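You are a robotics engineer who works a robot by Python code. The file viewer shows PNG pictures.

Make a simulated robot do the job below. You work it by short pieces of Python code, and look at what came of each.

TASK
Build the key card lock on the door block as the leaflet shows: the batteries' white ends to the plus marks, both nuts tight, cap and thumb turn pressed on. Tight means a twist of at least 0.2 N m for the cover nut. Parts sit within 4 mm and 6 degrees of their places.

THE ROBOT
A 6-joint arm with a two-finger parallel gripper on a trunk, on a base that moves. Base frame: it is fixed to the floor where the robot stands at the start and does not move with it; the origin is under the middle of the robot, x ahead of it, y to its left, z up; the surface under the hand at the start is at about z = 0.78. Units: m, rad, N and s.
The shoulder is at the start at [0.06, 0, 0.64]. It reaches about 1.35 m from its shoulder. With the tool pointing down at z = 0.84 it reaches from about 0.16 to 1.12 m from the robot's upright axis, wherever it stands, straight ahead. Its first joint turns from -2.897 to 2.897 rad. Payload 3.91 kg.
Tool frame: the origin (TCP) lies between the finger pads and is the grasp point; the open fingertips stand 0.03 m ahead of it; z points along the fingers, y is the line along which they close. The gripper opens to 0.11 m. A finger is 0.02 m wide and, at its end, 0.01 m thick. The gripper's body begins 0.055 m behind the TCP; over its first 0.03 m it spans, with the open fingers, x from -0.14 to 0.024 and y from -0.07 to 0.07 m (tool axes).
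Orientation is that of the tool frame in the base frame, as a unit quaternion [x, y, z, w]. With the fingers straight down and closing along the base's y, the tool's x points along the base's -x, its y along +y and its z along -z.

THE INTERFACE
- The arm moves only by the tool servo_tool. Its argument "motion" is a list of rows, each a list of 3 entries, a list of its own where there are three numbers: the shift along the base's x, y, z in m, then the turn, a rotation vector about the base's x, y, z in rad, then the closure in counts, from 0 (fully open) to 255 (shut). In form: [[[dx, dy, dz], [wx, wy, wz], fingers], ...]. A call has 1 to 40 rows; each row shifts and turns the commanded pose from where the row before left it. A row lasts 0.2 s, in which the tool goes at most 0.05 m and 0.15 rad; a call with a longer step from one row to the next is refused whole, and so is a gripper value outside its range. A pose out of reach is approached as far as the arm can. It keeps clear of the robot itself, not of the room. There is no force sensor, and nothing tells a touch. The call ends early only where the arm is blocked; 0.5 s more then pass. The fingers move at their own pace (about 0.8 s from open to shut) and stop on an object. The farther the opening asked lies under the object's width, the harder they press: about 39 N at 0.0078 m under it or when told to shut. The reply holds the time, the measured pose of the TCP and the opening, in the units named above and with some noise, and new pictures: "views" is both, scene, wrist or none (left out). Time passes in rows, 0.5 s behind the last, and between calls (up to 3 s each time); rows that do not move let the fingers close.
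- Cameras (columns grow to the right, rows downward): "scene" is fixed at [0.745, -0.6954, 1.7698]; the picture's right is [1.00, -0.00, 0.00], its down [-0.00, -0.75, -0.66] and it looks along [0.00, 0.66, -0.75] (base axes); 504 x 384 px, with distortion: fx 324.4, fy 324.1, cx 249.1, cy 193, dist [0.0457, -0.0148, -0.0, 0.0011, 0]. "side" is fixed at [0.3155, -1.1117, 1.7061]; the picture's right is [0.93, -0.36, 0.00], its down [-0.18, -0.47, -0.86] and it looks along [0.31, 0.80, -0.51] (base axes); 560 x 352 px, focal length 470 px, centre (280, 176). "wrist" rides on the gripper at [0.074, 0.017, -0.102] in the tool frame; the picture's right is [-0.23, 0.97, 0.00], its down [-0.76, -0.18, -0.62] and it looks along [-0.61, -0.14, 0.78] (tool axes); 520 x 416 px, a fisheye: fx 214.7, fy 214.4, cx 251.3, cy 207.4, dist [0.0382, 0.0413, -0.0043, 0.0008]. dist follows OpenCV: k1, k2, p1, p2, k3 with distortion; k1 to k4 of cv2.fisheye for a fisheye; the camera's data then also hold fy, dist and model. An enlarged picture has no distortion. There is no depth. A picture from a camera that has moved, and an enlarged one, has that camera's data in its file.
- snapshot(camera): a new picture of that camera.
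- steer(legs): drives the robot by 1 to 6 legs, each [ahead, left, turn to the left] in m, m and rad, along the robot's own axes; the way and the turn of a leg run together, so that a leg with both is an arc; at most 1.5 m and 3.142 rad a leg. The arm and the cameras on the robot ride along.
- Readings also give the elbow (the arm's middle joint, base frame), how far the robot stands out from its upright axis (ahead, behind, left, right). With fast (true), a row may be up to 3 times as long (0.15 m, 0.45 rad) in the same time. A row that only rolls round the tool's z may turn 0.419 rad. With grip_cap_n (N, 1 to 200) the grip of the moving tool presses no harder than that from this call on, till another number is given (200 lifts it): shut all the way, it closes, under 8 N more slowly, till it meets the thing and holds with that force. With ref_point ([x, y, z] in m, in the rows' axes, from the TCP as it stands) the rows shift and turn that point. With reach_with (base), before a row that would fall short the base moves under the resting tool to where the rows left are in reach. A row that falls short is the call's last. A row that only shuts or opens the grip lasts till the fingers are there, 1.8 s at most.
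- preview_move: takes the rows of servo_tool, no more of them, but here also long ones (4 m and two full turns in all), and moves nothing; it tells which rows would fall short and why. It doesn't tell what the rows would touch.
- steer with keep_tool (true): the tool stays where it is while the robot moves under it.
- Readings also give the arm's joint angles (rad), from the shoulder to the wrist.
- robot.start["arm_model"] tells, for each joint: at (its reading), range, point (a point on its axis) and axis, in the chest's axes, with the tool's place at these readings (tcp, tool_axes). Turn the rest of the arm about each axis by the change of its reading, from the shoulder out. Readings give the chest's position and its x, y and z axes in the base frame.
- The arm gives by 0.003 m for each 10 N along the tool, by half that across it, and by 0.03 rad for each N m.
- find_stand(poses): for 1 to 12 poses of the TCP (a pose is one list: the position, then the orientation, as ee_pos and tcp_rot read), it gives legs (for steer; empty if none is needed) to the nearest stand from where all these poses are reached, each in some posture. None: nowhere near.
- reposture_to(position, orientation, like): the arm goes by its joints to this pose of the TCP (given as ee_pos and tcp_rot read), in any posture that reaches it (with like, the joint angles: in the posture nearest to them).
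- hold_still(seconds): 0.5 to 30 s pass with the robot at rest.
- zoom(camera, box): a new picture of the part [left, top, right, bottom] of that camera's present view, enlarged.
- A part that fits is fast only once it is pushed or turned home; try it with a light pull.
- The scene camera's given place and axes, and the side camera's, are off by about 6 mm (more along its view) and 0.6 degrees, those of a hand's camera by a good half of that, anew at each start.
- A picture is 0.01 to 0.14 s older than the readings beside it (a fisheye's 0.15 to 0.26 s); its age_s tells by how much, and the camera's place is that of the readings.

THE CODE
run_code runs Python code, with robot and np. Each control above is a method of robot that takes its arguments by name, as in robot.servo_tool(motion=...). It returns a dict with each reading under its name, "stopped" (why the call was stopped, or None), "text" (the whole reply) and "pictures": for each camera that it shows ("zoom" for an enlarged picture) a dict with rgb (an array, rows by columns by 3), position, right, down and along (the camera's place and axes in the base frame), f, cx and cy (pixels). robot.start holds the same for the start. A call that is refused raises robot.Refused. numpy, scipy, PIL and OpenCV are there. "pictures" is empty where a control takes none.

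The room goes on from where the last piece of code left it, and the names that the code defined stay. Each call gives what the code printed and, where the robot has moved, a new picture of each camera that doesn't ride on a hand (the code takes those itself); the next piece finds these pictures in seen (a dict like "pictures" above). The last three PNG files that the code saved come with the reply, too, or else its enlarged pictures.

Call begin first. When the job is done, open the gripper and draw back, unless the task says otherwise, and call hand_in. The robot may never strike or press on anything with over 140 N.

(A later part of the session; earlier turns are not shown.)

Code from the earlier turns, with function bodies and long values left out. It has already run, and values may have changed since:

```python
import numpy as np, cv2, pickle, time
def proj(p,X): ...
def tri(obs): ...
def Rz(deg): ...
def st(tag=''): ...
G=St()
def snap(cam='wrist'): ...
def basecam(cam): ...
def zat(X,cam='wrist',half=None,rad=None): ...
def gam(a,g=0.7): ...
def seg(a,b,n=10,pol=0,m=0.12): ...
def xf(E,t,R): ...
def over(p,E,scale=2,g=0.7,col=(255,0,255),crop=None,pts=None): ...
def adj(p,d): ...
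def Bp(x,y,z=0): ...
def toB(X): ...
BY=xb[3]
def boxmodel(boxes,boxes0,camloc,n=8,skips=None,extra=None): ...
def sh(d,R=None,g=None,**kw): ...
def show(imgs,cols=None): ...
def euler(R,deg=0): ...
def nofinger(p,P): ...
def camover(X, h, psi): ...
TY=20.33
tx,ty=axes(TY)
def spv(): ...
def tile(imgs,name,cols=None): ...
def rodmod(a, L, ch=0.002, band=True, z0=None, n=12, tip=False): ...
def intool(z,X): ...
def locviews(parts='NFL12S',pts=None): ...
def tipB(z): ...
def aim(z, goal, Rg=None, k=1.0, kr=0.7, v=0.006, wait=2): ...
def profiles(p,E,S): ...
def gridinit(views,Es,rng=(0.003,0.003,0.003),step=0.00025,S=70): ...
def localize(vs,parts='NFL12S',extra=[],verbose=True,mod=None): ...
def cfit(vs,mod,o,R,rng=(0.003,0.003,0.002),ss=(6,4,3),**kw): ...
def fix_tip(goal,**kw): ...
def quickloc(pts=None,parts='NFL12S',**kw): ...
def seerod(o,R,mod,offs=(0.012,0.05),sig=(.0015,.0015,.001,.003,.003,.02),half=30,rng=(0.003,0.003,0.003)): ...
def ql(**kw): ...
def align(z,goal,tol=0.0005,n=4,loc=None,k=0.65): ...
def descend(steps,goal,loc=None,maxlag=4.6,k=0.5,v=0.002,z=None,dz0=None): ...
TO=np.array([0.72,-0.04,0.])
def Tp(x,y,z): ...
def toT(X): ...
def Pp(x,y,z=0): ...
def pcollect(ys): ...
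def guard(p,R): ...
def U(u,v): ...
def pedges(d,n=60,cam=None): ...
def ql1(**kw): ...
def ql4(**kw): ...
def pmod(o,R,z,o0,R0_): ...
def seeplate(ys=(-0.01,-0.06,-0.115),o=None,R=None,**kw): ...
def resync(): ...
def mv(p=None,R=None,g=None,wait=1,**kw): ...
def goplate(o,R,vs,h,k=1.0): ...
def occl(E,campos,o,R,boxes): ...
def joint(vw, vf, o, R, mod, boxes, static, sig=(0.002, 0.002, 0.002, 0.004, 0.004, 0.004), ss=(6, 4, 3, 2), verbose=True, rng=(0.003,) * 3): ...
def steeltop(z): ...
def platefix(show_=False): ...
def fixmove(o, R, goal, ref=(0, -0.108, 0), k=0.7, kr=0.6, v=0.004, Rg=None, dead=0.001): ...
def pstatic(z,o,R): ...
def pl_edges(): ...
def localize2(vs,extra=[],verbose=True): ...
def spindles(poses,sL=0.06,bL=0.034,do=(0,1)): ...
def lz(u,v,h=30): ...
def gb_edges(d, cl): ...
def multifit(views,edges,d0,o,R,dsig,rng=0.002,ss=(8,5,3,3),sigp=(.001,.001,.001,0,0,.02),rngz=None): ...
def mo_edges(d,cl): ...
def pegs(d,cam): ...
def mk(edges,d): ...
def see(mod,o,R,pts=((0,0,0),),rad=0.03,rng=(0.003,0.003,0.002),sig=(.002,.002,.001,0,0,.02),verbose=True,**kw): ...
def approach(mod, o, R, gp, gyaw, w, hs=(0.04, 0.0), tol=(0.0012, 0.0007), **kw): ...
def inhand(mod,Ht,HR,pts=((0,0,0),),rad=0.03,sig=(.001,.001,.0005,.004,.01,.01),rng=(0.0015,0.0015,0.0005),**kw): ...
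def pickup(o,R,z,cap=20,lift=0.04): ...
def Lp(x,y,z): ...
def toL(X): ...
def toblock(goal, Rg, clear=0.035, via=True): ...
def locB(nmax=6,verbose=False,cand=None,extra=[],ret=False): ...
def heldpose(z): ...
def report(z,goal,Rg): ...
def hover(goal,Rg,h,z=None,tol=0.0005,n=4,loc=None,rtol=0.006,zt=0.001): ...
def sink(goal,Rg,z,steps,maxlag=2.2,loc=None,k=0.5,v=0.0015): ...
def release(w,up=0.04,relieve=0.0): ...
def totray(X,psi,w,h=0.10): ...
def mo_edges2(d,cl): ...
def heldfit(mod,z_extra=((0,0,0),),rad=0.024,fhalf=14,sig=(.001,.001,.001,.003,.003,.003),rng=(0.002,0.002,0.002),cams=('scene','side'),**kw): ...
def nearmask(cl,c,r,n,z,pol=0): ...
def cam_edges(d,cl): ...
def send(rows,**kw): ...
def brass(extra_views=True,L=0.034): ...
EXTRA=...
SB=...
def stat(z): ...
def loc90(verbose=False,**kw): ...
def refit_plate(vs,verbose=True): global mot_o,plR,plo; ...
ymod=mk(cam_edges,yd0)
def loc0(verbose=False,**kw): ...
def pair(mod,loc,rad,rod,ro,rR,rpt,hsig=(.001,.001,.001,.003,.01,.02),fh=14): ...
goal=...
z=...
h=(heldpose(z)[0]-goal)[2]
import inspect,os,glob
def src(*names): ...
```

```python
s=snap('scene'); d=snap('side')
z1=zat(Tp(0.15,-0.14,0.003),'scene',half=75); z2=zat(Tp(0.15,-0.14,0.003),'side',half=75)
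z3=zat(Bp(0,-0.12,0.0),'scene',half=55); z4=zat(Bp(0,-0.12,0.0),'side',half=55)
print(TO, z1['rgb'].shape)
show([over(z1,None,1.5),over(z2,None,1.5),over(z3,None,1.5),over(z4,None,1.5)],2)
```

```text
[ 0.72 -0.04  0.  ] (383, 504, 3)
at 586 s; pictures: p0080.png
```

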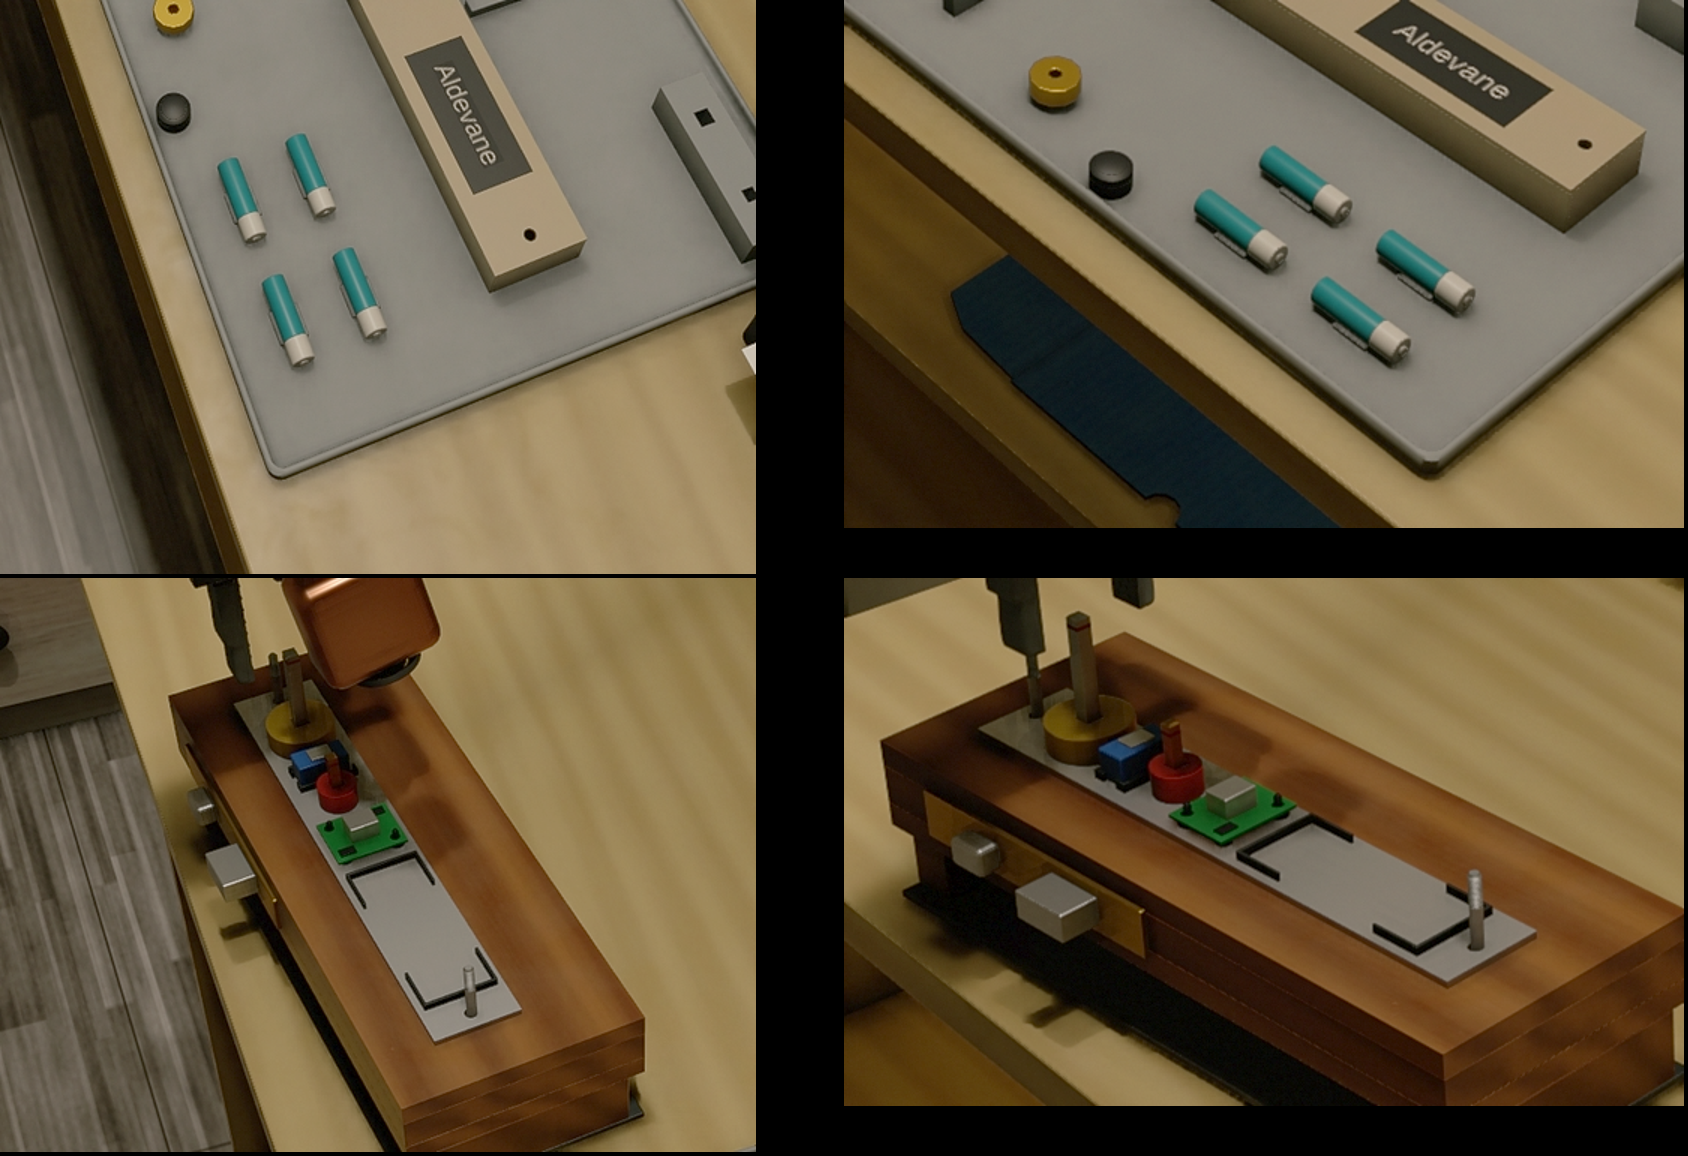

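```python
z1=zat(Tp(0.222,-0.128,0.79),'scene',half=28); z2=zat(Tp(0.222,-0.128,0.79),'side',half=30)
z3=zat(Tp(0.12,-0.05,0.79),'scene',half=90); z4=zat(Tp(0.12,-0.05,0.79),'side',half=100)
show([over(z1,None,1.6),over(z2,None,1.5),over(z3,None,1.6),over(z4,None,1.5)],2)
```

```text
at 586 s; pictures: p0081.png
```

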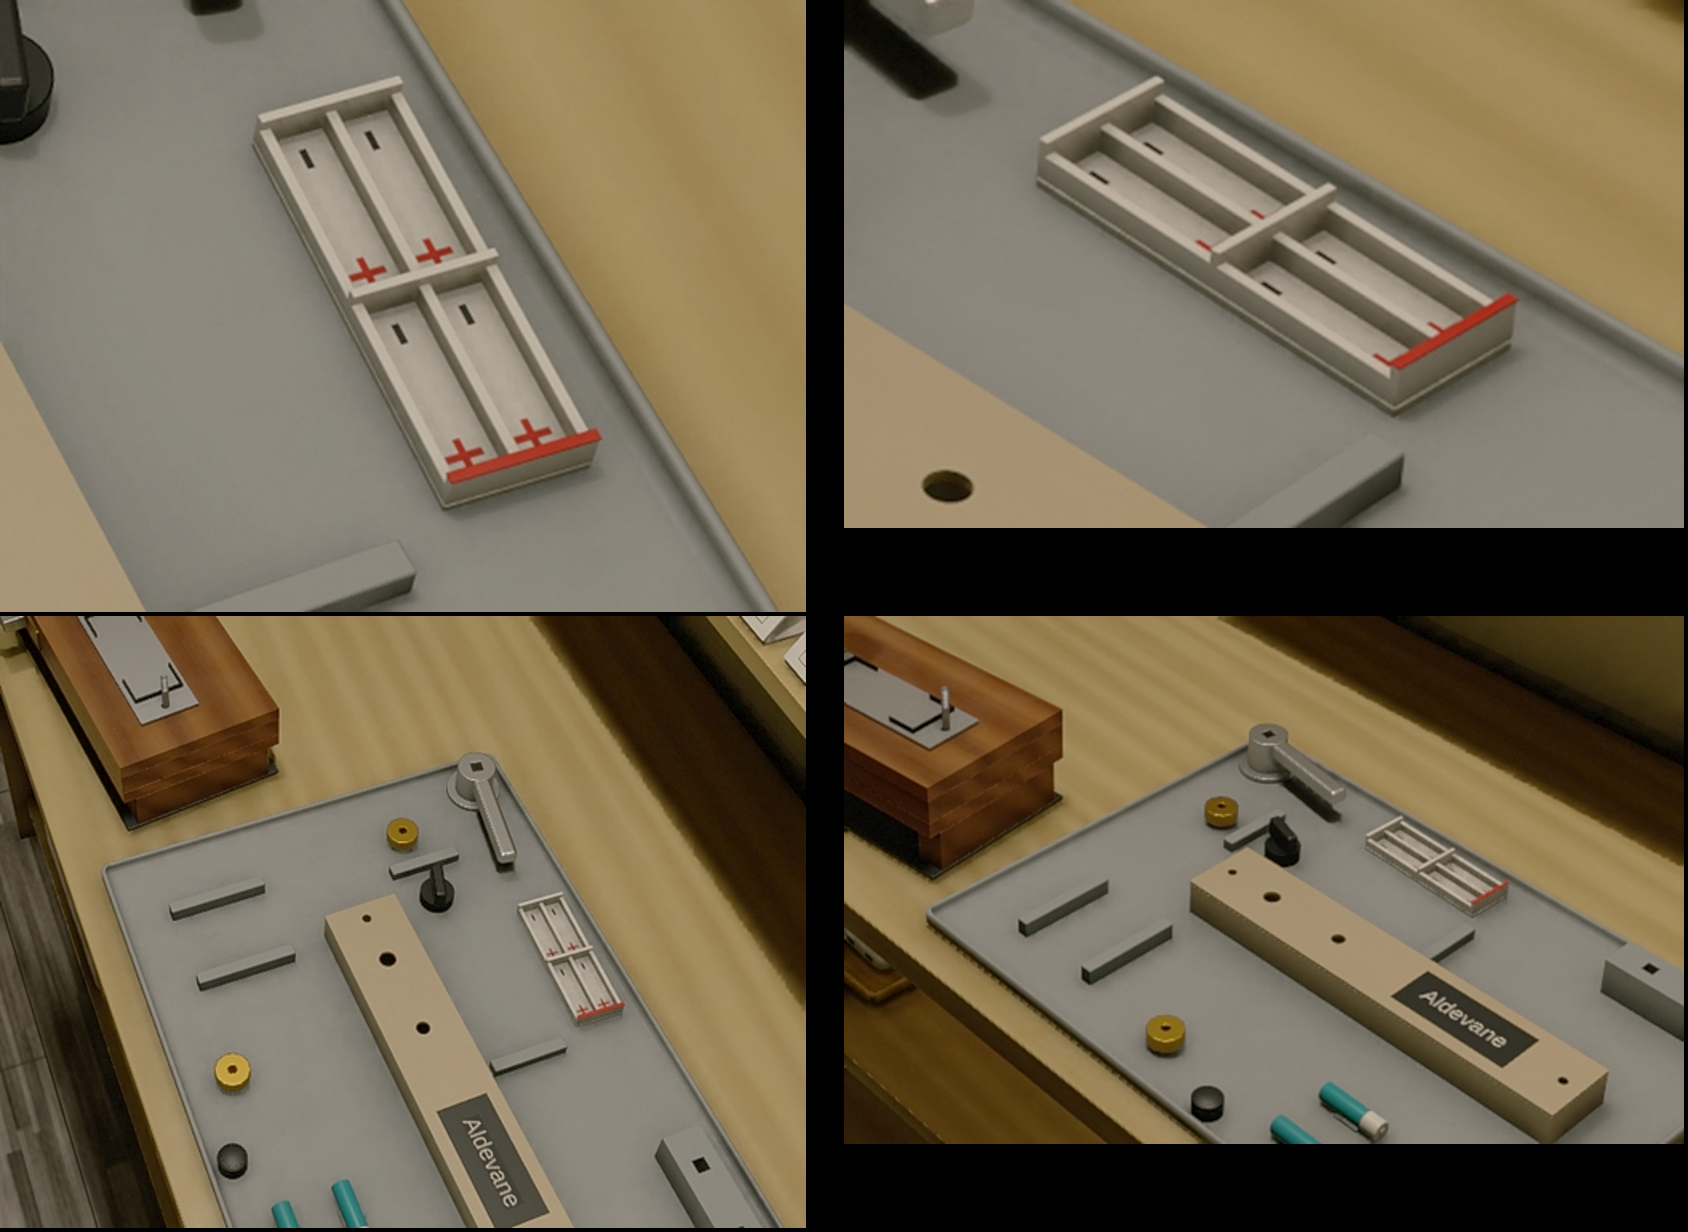

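```python
Xh=Tp(0.222,-0.128,0.79)
totray(Xh,TY-90,0.06,h=0.085)
sh([0,0,0],wait=2); st()
hv=[zat(Xh,rad=0.062)]
w_=snap('wrist')
show([over(w_,None,1.5),over(hv[0],None,1.5)],2)
```

```text
pos [ 0.9738 -0.0814  0.8749] err mm [1.2 1.5 1.9] yaw -69.80 roterr mrad [-4.  1. -2.] w 0.0601 q7 1.13
at 595 s; pictures: scene, side, p0082.png
```

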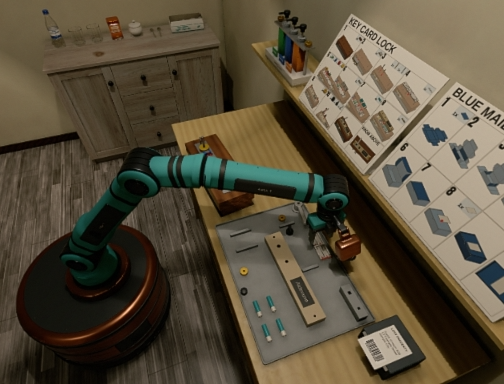

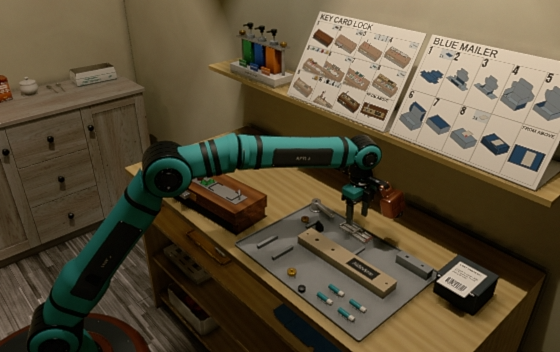

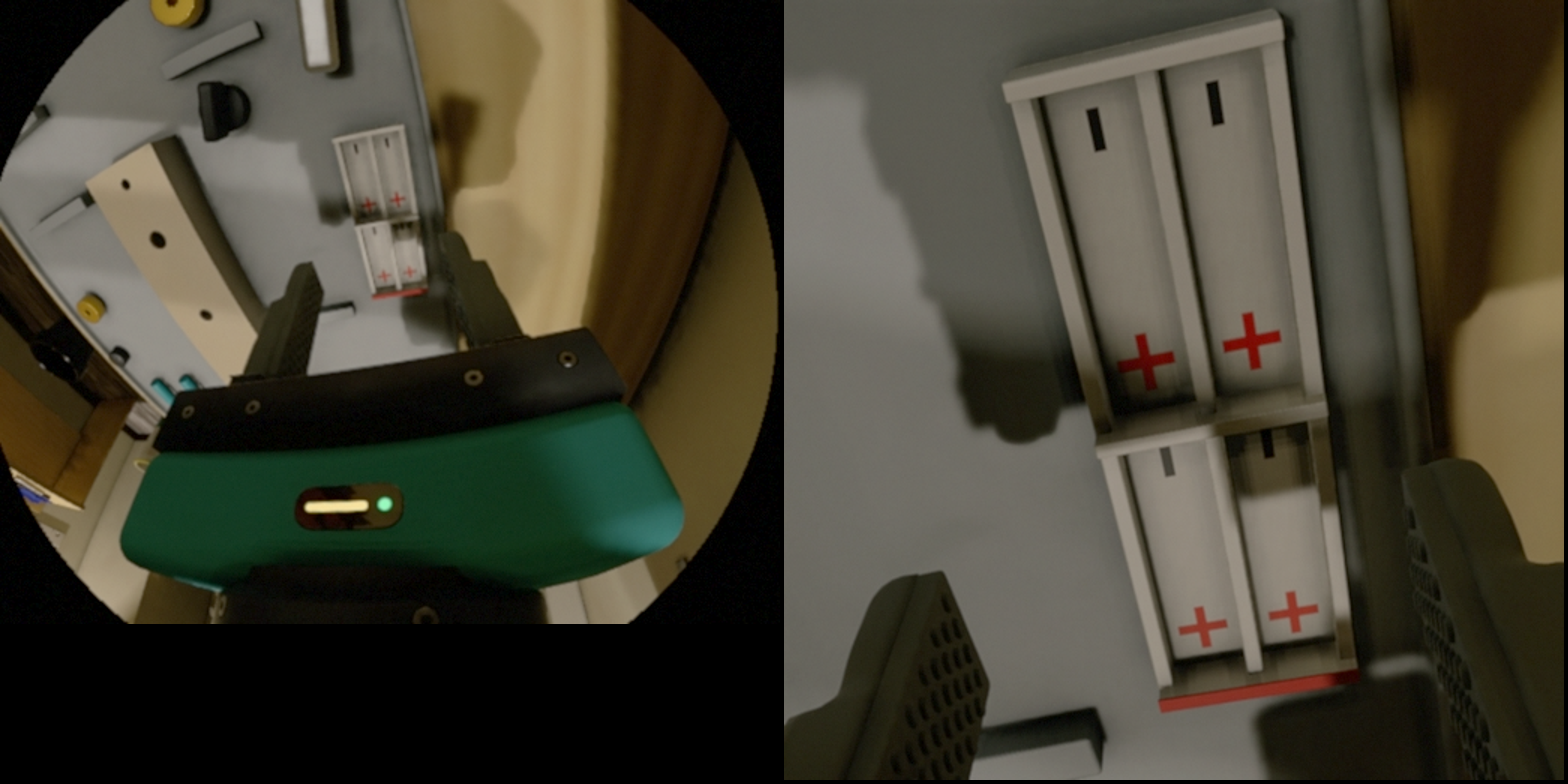

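```python
hfix=[z1,z2]
p0=G.pos.copy()
for dx,dy,dz in ((-0.055,-0.03,0.0),(0.0,-0.06,-0.005)):
    mv(p0+dx*tx+dy*ty+[0,0,dz],wait=2); hv.append(zat(Xh,rad=0.066))
def ho_boxes(d):
    a,L,t,hs,hc,hf,tc=d[:7]
    B=[([-a,-L,0],[a,L,hf])]
    for y0,y1 in((-L,-L+tc),(-tc/2,tc/2),(L-tc,L)): B.append(([-a,y0,hf],[a,y1,hc]))
    for y0,y1 in((-L+tc,-tc/2),(tc/2,L-tc)):
        for x0,x1 in((-a,-a+t),(-t/2,t/2),(a-t,a)): B.append(([x0,y0,hf],[x1,y1,hs]))
    return B
hd0=np.array([0.0195,0.0555,0.0027,0.010,0.014,0.002,0.003])
def ho_edges(d,cl):
    return boxmodel(ho_boxes(d),ho_boxes(hd0),cl,n=10,skips=[('Z',)]+[('z',)]*9)
ho=Tp(0.222,-0.128,0.783); hR=Rz(TY)
show([over(z,xf(ho_edges(hd0,(z['position']-ho)@hR),ho,hR),1.1) for z in hv+hfix],3)
```

```text
at 597 s; pictures: scene, side, p0083.png
```

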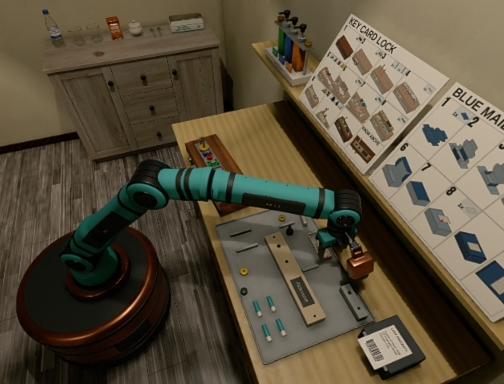

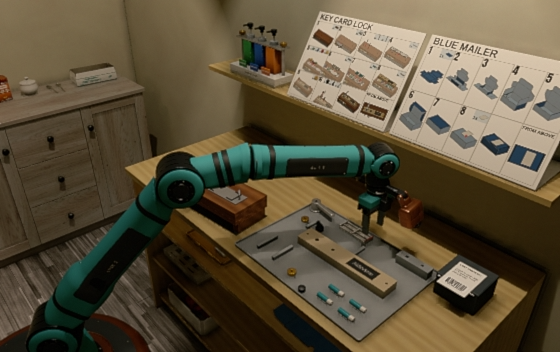

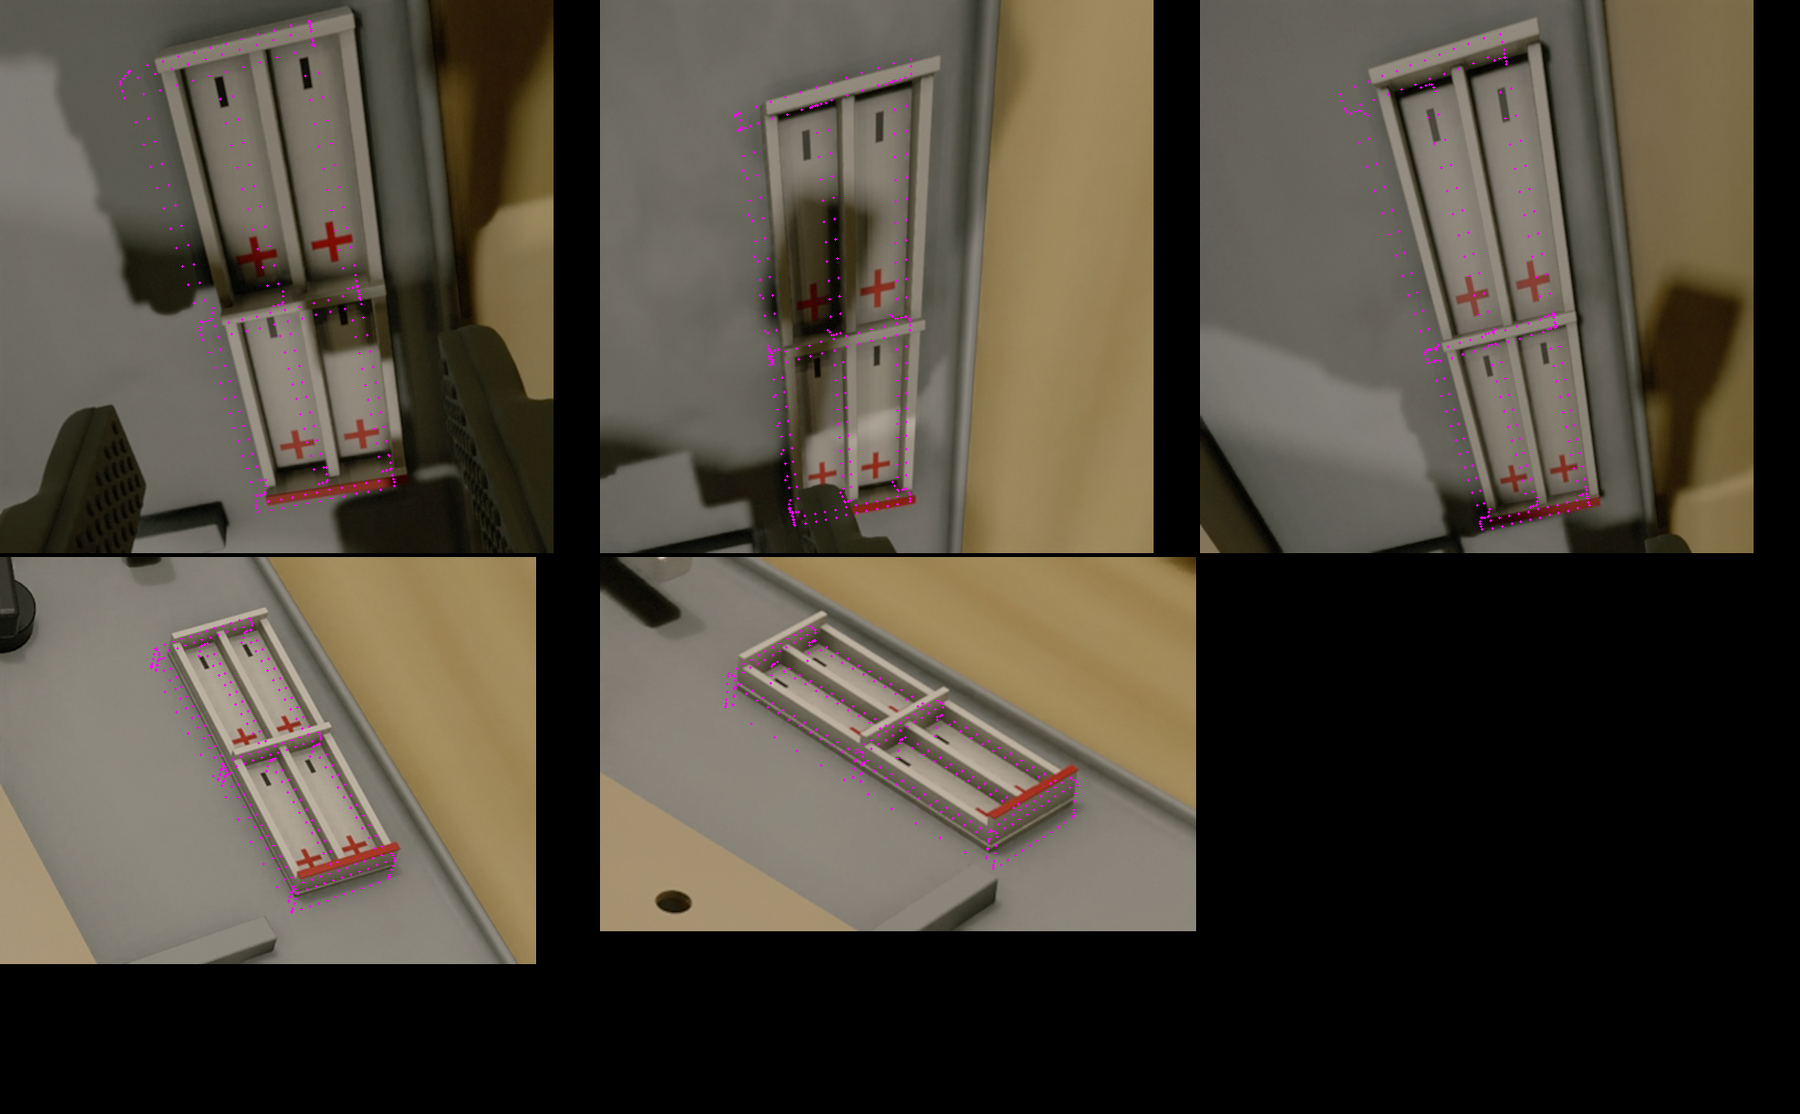

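```python
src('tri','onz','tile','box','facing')
from scipy import ndimage as ndi
def redblobs(z,minA=60):
    im=z['rgb'].astype(float)+5; m=(im[...,0]/im[...,1]>1.8)&(im[...,0]/im[...,2]>1.8)&(im[...,1]/im[...,2]<1.4)
    lab,n=ndi.label(m); out=[]
    for i in range(1,n+1):
        yy,xx=np.nonzero(lab==i)
        if len(xx)>minA: out.append((xx.mean(),yy.mean(),len(xx)))
    return np.round(out,1)
for z in hv+hfix: print(redblobs(z))
```

```text
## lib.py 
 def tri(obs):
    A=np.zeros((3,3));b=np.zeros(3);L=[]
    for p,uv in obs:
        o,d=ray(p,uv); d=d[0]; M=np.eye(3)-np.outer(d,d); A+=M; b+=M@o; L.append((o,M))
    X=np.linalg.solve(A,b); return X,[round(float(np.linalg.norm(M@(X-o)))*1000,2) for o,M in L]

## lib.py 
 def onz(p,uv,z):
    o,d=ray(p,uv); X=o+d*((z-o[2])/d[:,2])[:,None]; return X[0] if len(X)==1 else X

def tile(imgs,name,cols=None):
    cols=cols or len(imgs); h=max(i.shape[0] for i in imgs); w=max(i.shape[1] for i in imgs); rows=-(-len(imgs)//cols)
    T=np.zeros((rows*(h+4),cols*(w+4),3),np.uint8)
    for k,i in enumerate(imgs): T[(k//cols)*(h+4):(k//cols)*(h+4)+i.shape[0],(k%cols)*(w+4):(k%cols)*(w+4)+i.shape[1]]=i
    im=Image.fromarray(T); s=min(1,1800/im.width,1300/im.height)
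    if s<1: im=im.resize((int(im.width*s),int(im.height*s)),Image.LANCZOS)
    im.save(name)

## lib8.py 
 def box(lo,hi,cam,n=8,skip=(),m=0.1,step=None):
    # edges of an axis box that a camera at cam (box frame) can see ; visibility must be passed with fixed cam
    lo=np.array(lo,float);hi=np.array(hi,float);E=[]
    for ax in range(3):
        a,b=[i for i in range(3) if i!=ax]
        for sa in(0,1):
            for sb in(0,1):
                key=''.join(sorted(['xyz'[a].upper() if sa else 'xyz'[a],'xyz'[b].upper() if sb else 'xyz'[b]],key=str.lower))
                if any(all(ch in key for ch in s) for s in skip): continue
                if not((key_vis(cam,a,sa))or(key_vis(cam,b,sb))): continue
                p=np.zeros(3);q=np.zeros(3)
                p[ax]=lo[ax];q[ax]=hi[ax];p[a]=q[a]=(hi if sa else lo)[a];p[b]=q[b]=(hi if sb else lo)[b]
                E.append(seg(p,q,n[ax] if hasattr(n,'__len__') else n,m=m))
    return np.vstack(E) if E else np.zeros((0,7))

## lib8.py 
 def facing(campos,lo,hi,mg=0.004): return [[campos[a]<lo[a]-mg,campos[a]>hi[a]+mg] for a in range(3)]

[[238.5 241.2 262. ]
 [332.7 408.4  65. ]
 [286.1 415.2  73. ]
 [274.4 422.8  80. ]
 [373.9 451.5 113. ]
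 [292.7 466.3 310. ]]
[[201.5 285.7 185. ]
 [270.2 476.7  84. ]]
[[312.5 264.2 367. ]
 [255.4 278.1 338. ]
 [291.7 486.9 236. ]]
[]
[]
at 597 s; pictures: none, as the robot has not moved
```

```python
V=hv+hfix; sc=1.1*1800/(3*(616+4))
org=[(0,0),(600,0),(1200,0),(0,557),(600,557)]
def px(k,u,v): return ((u-org[k][0])/sc,(v-org[k][1])/sc)
P={'plusNW':[(0,257,256),(1,814,302),(2,1471,296),(3,244,737)],'plusNE':[(0,332,241),(1,877,288),(2,1532,281),(3,288,724)],
'plusSW':[(0,297,444),(1,822,474),(2,1513,478),(3,309,859)],'plusSE':[(0,361,434),(1,875,465),(2,1563,468),(3,354,846)],
'NWtop':[(1,766,101),(2,1369,70),(3,172,634),(4,739,656)],'NEtop':[(1,939,57),(2,1537,18),(3,265,608),(4,823,612)],'SEtop':[(0,407,484),(2,1600,504),(3,399,849),(4,1078,770)],'SWtop':[(0,267,504),(3,298,878),(4,992,816)],'SWbot':[(3,295,897),(4,990,851)]}
for k,v in P.items():
    X,e=tri([(V[i],px(i,u,w)) for i,u,w in v]); print(k,np.round(toT(X)*1000,1),e)
```

```text
plusNW [ 218.5 -116.2  788.9] [1.35, 1.96, 0.89, 1.09]
plusNE [ 236.5 -116.9  788.8] [1.36, 2.14, 1.05, 1.16]
plusSW [ 216.3 -169.7  788.6] [1.17, 1.78, 1.06, 0.77]
plusSE [ 234.2 -170.6  788.6] [1.16, 1.87, 1.03, 0.77]
NWtop [209.7 -71.2 799.3] [1.46, 1.43, 0.64, 0.67]
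NEtop [248.1 -73.  799.6] [1.7, 1.6, 0.7, 0.37]
SEtop [ 244.5 -181.6  799.3] [0.33, 1.11, 0.78, 0.54]
SWtop [ 205.4 -179.   799.3] [0.81, 0.87, 0.47]
SWbot [ 205.1 -179.9  786.8] [0.12, 0.12]
at 597 s; pictures: none, as the robot has not moved
```

```python
ho=Tp(0.2268,-0.126,0.7863); hR=Rz(TY-2.3)
hd0=np.array([0.0195,0.0548,0.003,0.010,0.013,0.002,0.003,0.0089,0.0095,0.0535])
def plus(c,L=0.0045,w=0.0007):
    c=np.array(c,float); E=[]
    for s in(1,-1):
        for k in(1,-1):
            E+=[seg(c+[s*w,k*0.0015,0],c+[s*w,k*L,0],2,m=0.25),seg(c+[k*0.0015,s*w,0],c+[k*L,s*w,0],2,m=0.25)]
    return np.vstack(E)
def ho_edges(d,cl,marks=True):
    f=lambda d:np.vstack([plus([s*d[7],y,d[5]+0.0002]) for s in(1,-1) for y in(d[8],d[8]-d[9])])
    return boxmodel(ho_boxes(d),ho_boxes(hd0),cl,n=10,skips=[('Z',)]+[('z',)]*9,extra=(f(d),f(hd0)) if marks else None)
ho,hR,hd,ims=multifit([hv[0],hv[1],hv[2]]+hfix,ho_edges,hd0,ho,hR,[0.0005]*10,ss=(5,4,3,2))
print(np.round(toT(ho)*1000,2)); show(ims,3)
```

```text
t [ 0.25 -0.75  0.5 ]
  t [-1.   -1.25 -0.5 ]
  t [1.   1.75 0.75]
  t [-1.75  0.5  -0.75]
fit inl 1331/1580/1702 med 0.29 px
[ 0.9763 -0.079   0.7858] [ 0.    0.   -2.41] [19.45 54.82  2.85  9.64 13.55  2.9   2.43  9.03  9.35 53.32] [0.02 0.05 0.03 0.12 0.13 0.15 0.04 0.05 0.06 0.1 ]
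[ 226.78 -125.59  785.82]
at 597 s; pictures: p0084.png
```

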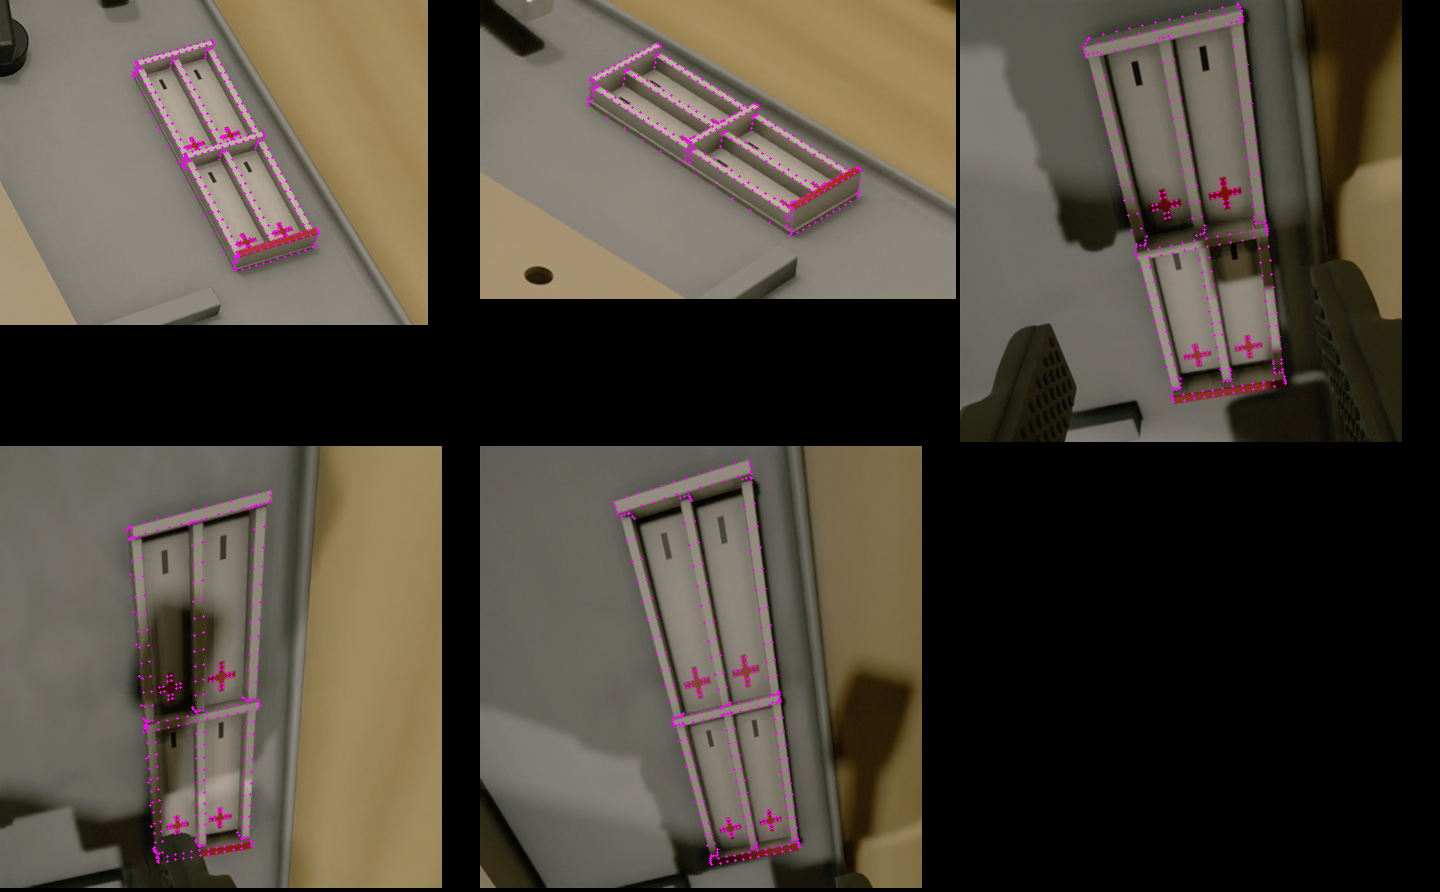

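```python
hmod=mk(ho_edges,hd)
hva=[]
for z in hv:
    o_,R_,_=cfit([z],hmod,ho,hR,sig=(.002,.002,.001,0,0,0),verbose=False); hva.append(adj(z,ho-o_))
import matplotlib
ims=[]
for z in hva+hfix:
    # rays across the rim at y_T=-0.11, as intensity over x_T for the plane z=0.789
    xs=np.arange(0.247,0.275,0.0002); prof=0
    for y in np.linspace(-0.12,-0.09,12):
        uv=proj(z,np.array([Tp(x,y,0.789) for x in xs])).astype(np.float32)
        prof=prof+cv2.remap(z['rgb'].astype(np.float32),uv[None,:,0],uv[None,:,1],cv2.INTER_LINEAR)[0]/12
    c=toT(z['position']); print('cam',np.round(c,3),'slope',round((0.26-c[0])/(c[2]-0.789),3))
    I=prof.mean(1); im=np.full((200,len(xs)*5,3),255,np.uint8)
    im[:40]=np.repeat(gam(prof[None].astype(np.uint8),0.7),5,1)
    for i in range(len(xs)-1): cv2.line(im,(i*5,int(199-I[i])),(i*5+5,int(199-I[i+1])),(0,0,0),1)
    for x in np.arange(0.25,0.275,0.005): cv2.line(im,(int((x-0.247)/0.0002*5),40),(int((x-0.247)/0.0002*5),199),(255,0,0),1)
    ims.append(im)
show(ims,1)
```

```text
Traceback (most recent call last):
  File "code119", line 5, in <module>
    import matplotlib
ModuleNotFoundError: No module named 'matplotlib'
at 597 s; pictures: none, as the robot has not moved
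```

```python
ims=[]
for z in hva+hfix:
    xs=np.arange(0.247,0.275,0.0002); prof=0
    for y in np.linspace(-0.11,-0.08,12):
        uv=proj(z,np.array([Tp(x,y,0.789) for x in xs])).astype(np.float32)
        prof=prof+cv2.remap(z['rgb'].astype(np.float32),uv[None,:,0],uv[None,:,1],cv2.INTER_LINEAR)[0]/12
    c=toT(z['position']); print('cam',np.round(c,3),'slope',round((0.26-c[0])/(c[2]-0.789),3))
    I=prof.mean(1); im=np.full((200,len(xs)*5,3),255,np.uint8)
    im[:40]=np.repeat(gam(prof[None].astype(np.uint8),0.7),5,1)
    for i in range(len(xs)-1): cv2.line(im,(i*5,int(199-I[i])),(i*5+5,int(199-I[i+1])),(0,0,0),1)
    for x in np.arange(0.25,0.275,0.005): cv2.line(im,(int((x-0.247)/0.0002*5),40),(int((x-0.247)/0.0002*5),199),(255,0,0),1)
    ims.append(im)
show(ims,1)
```

```text
cam [ 0.24  -0.05   0.979] slope 0.107
cam [ 0.188 -0.077  0.98 ] slope 0.374
cam [ 0.24  -0.109  0.976] slope 0.105
cam [-0.209 -0.627  1.773] slope 0.477
cam [-0.752 -0.86   1.695] slope 1.117
at 597 s; pictures: p0085.png
```

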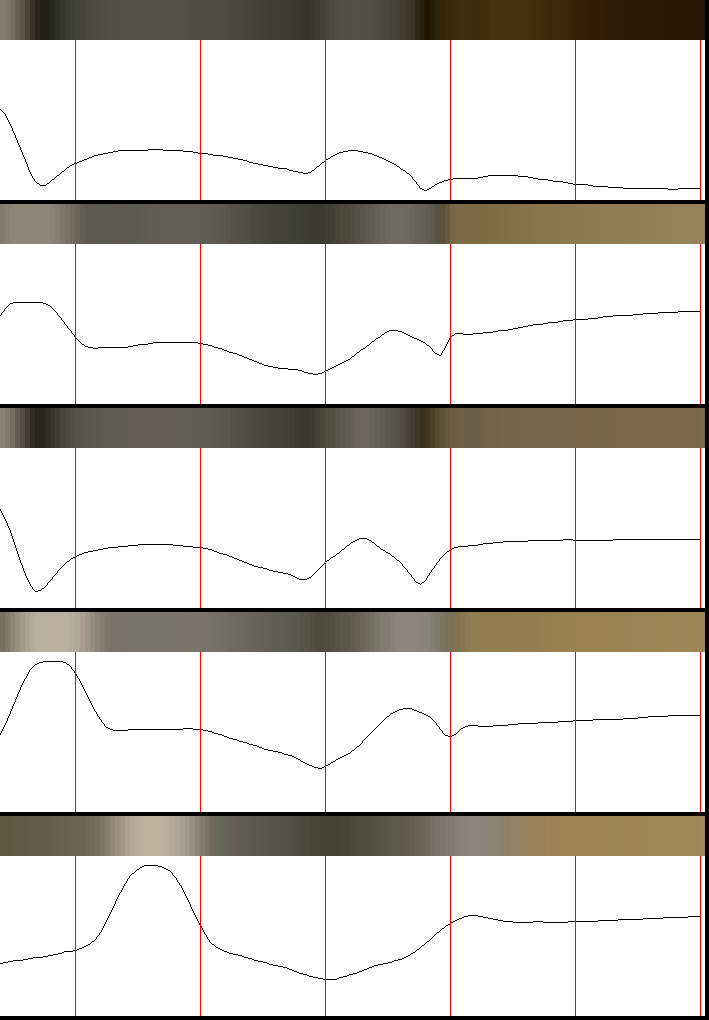

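```python
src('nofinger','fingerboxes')
def mkf(edges,d):
    def f(o,R,z,o0,R0_):
        E=edges(d,(z['position']-o0)@R0_)
        if z['cam']=='wrist': E=E[nofinger(z,xf(E,o0,R0_)[:,:3])]
        return xf(E,o,R)
    return f
hmod=mkf(ho_edges,hd)
hgp=np.array([0,-0.0145,0.0029+0.0017+0.03])
o,R,vs,e=approach(hmod,ho,hR,hgp,-90,0.0075,hs=(0.035,0.014),pts=((0,0.032,0.008),(0,-0.015,0.008)),rad=0.036,ss=(5,4,3))
st(); show([over(z,hmod(o,R,z,o,R),1.5) for z in vs],2)
```

```text
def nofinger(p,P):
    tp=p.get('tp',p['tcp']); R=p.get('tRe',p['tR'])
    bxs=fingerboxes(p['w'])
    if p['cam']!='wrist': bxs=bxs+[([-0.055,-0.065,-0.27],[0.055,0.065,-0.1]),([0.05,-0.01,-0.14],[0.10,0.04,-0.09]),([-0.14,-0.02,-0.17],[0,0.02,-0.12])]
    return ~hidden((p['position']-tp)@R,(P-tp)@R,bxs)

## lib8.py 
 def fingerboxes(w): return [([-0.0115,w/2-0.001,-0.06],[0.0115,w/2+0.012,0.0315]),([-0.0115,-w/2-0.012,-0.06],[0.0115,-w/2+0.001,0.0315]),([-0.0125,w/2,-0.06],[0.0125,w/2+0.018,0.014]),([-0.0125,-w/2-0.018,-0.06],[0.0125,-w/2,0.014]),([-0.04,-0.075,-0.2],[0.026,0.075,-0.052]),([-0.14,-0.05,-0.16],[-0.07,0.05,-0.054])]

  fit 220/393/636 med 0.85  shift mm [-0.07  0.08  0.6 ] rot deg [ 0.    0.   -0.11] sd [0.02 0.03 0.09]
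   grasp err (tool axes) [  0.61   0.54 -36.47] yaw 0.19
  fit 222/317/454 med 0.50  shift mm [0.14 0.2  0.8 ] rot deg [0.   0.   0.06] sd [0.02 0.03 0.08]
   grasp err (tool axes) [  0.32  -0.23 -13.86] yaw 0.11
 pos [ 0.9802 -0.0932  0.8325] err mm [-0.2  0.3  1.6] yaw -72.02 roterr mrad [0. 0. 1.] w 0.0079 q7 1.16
at 602 s; pictures: scene, side, p0086.png
```

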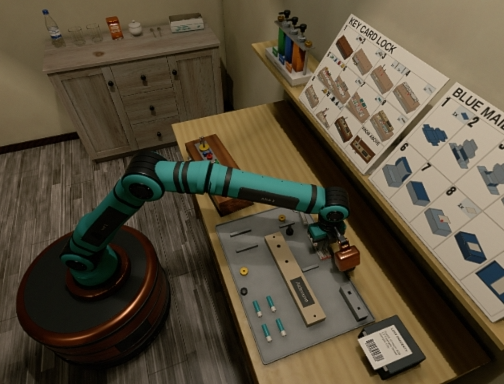

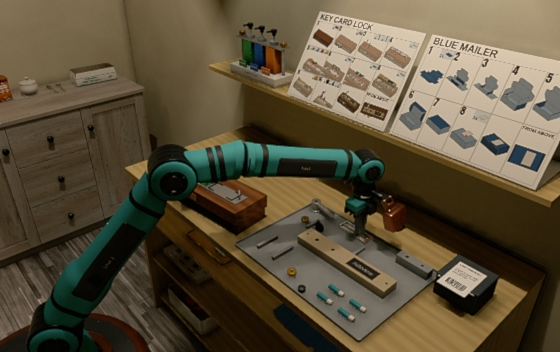

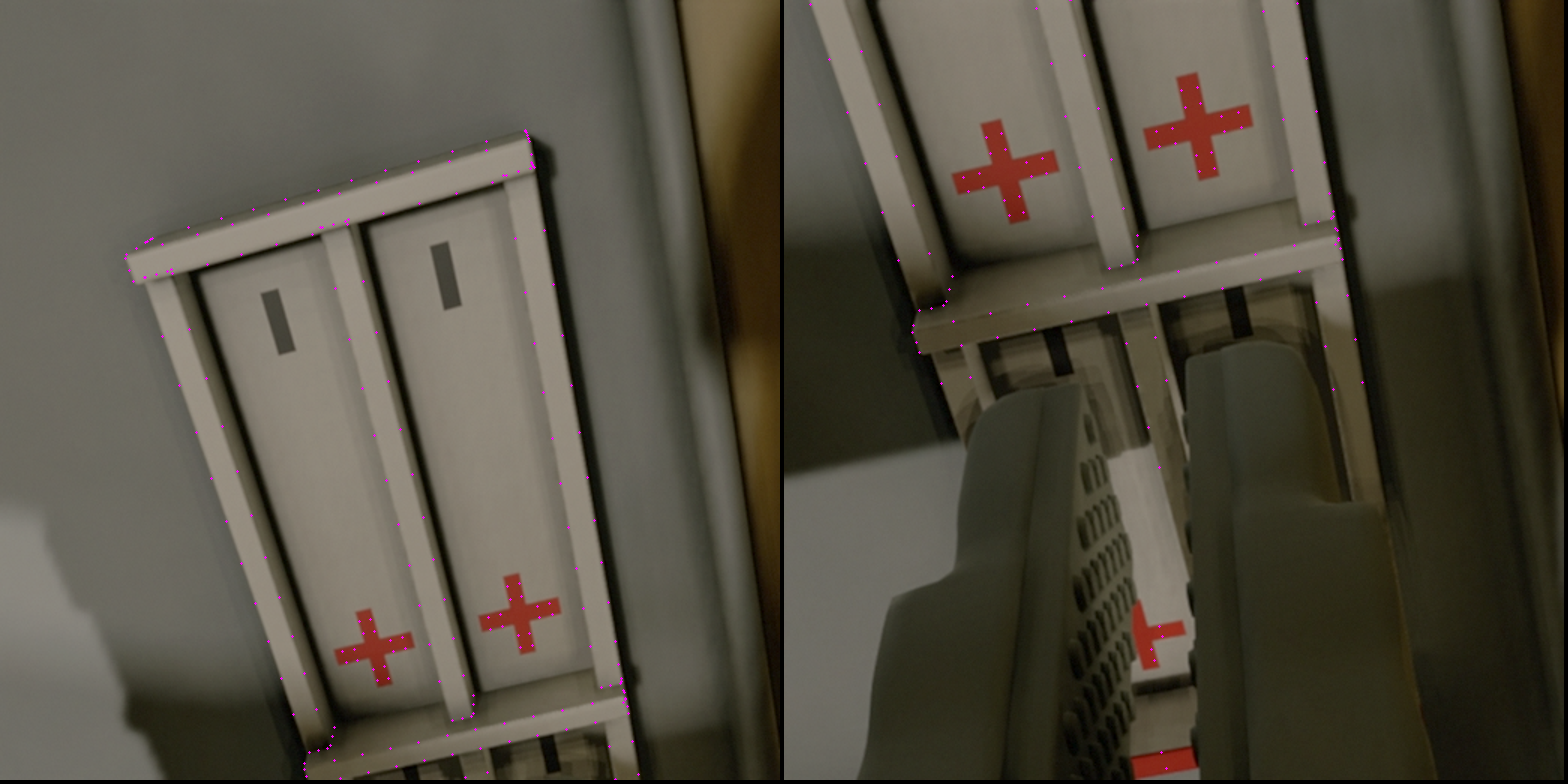

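```python
plus.__defaults__=(0.0048,0.001)
hk=dict(pts=((0,0.032,0.008),(0,-0.005,0.008)),rad=0.034,ss=(5,4,3))
sh([0,0,-0.007],v=0.003,wait=1); o,R,vs=see(hmod,o,R,**hk); e=(vs[0]['tp']-(o+R@hgp))@vs[0]['tRe']; print(np.round(e*1000,2)); st()
sh(-0.5*(vs[0]['tRe']@[e[0],e[1],0])+[0,0,-0.0055],v=0.002,wait=2); o,R,vs=see(hmod,o,R,**hk); e=(vs[0]['tp']-(o+R@hgp))@vs[0]['tRe']; print(np.round(e*1000,2)); st()
show([over(z,hmod(o,R,z,o,R),1.3) for z in vs]+[over(zat(o,c,half=22),None,1.3) for c in('scene','side')],2)
```

```text
fit 237/329/444 med 0.56  shift mm [-0.03  0.09  0.34] rot deg [0.   0.   0.04] sd [0.02 0.03 0.08]
[ 1.43 -0.15 -6.97]
 pos [ 0.9798 -0.0914  0.8259] err mm [-0.6  2.1  2. ] yaw -72.02 roterr mrad [0. 0. 1.] w 0.0079 q7 1.16
  fit 221/314/438 med 0.58  shift mm [-0.1   0.03  0.12] rot deg [ 0.    0.   -0.03] sd [0.02 0.03 0.08]
[-0.12 -1.13 -1.41]
 pos [ 0.9796 -0.0947  0.8216] err mm [-1.1 -0.6  3.2] yaw -72.02 roterr mrad [0. 0. 1.] w 0.0079 q7 1.15
at 605 s; pictures: scene, side, p0087.png
```

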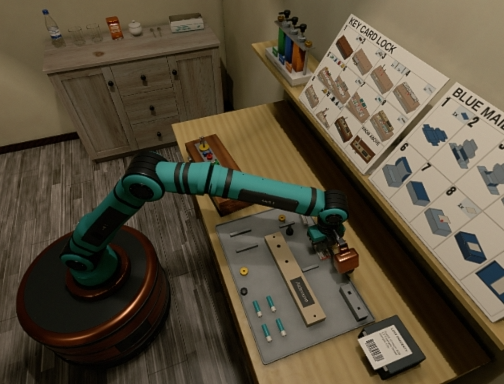

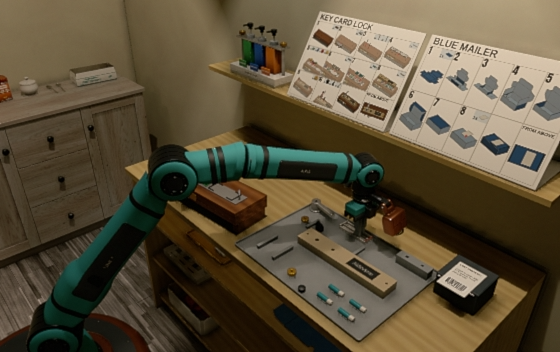

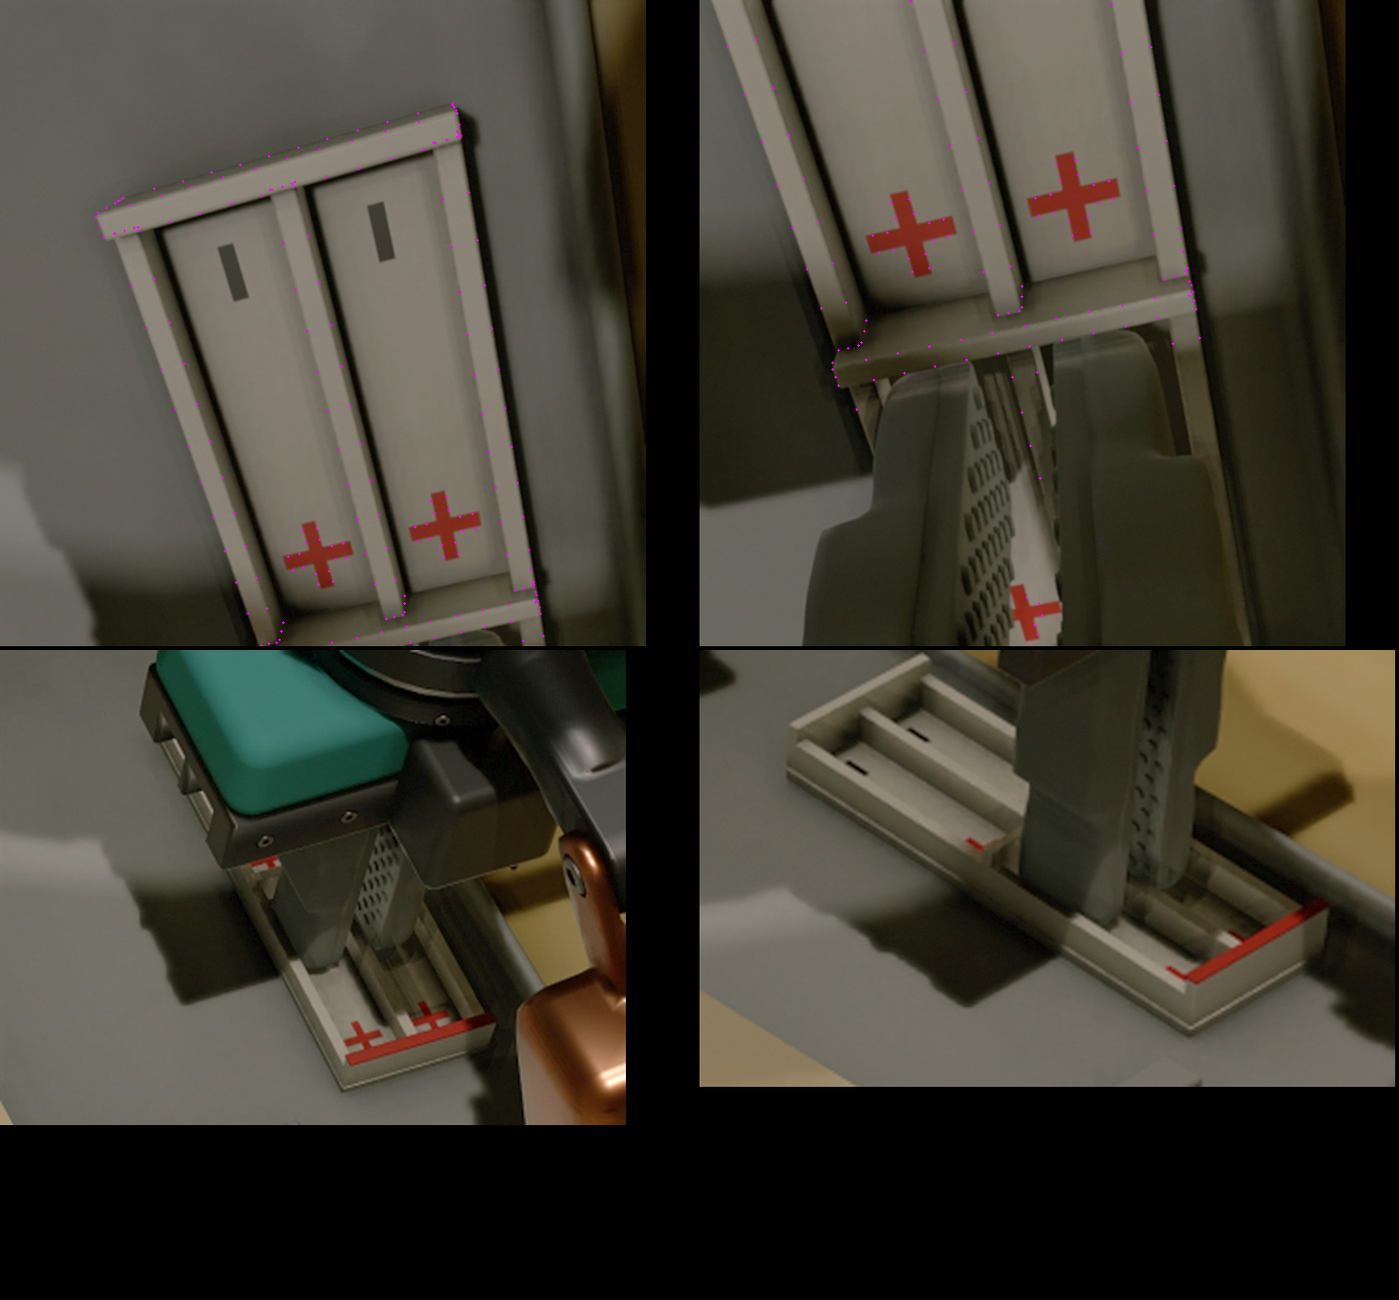

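```python
sh(vs[0]['tRe']@[0,0.0004,0]+[0,0,-0.0012],v=0.002,wait=2); o,R,vs=see(hmod,o,R,**hk); e=(vs[0]['tp']-(o+R@hgp))@vs[0]['tRe']; print(np.round(e*1000,2)); st()
Ht,HR=pickup(o,R,vs[0],cap=25,lift=0.025); Ht[1]=0
Ht,HR,ims=inhand(hmod,Ht,HR,pts=hk['pts'],rad=0.034,sig=(.001,.001,.001,.01,.02,.01),ss=(5,4,3))
show(ims+[over(zat(heldpose(basecam('wrist'))[0],c,half=22),None,1.) for c in('scene','side')],2)
```

```text
fit 242/322/446 med 0.56  shift mm [0.09 0.07 0.09] rot deg [0.   0.   0.05] sd [0.02 0.03 0.08]
[ 0.16 -0.08  0.42]
 pos [ 0.9816 -0.0938  0.8186] err mm [0.5 0.2 1.4] yaw -72.02 roterr mrad [0. 0. 1.] w 0.0079 q7 1.15
gripped w 0.0022
lifted w 0.0022
  fit 257/316/428 med 0.59  shift mm [ 0.23  0.18 -0.29] rot deg [-0.06  0.49 -0.13] sd [0.04 0.03 0.08]
   in hand [14.86 -0.07 33.63] turned [-0.06  0.49 -0.13]
at 610 s; pictures: scene, side, p0088.png
```

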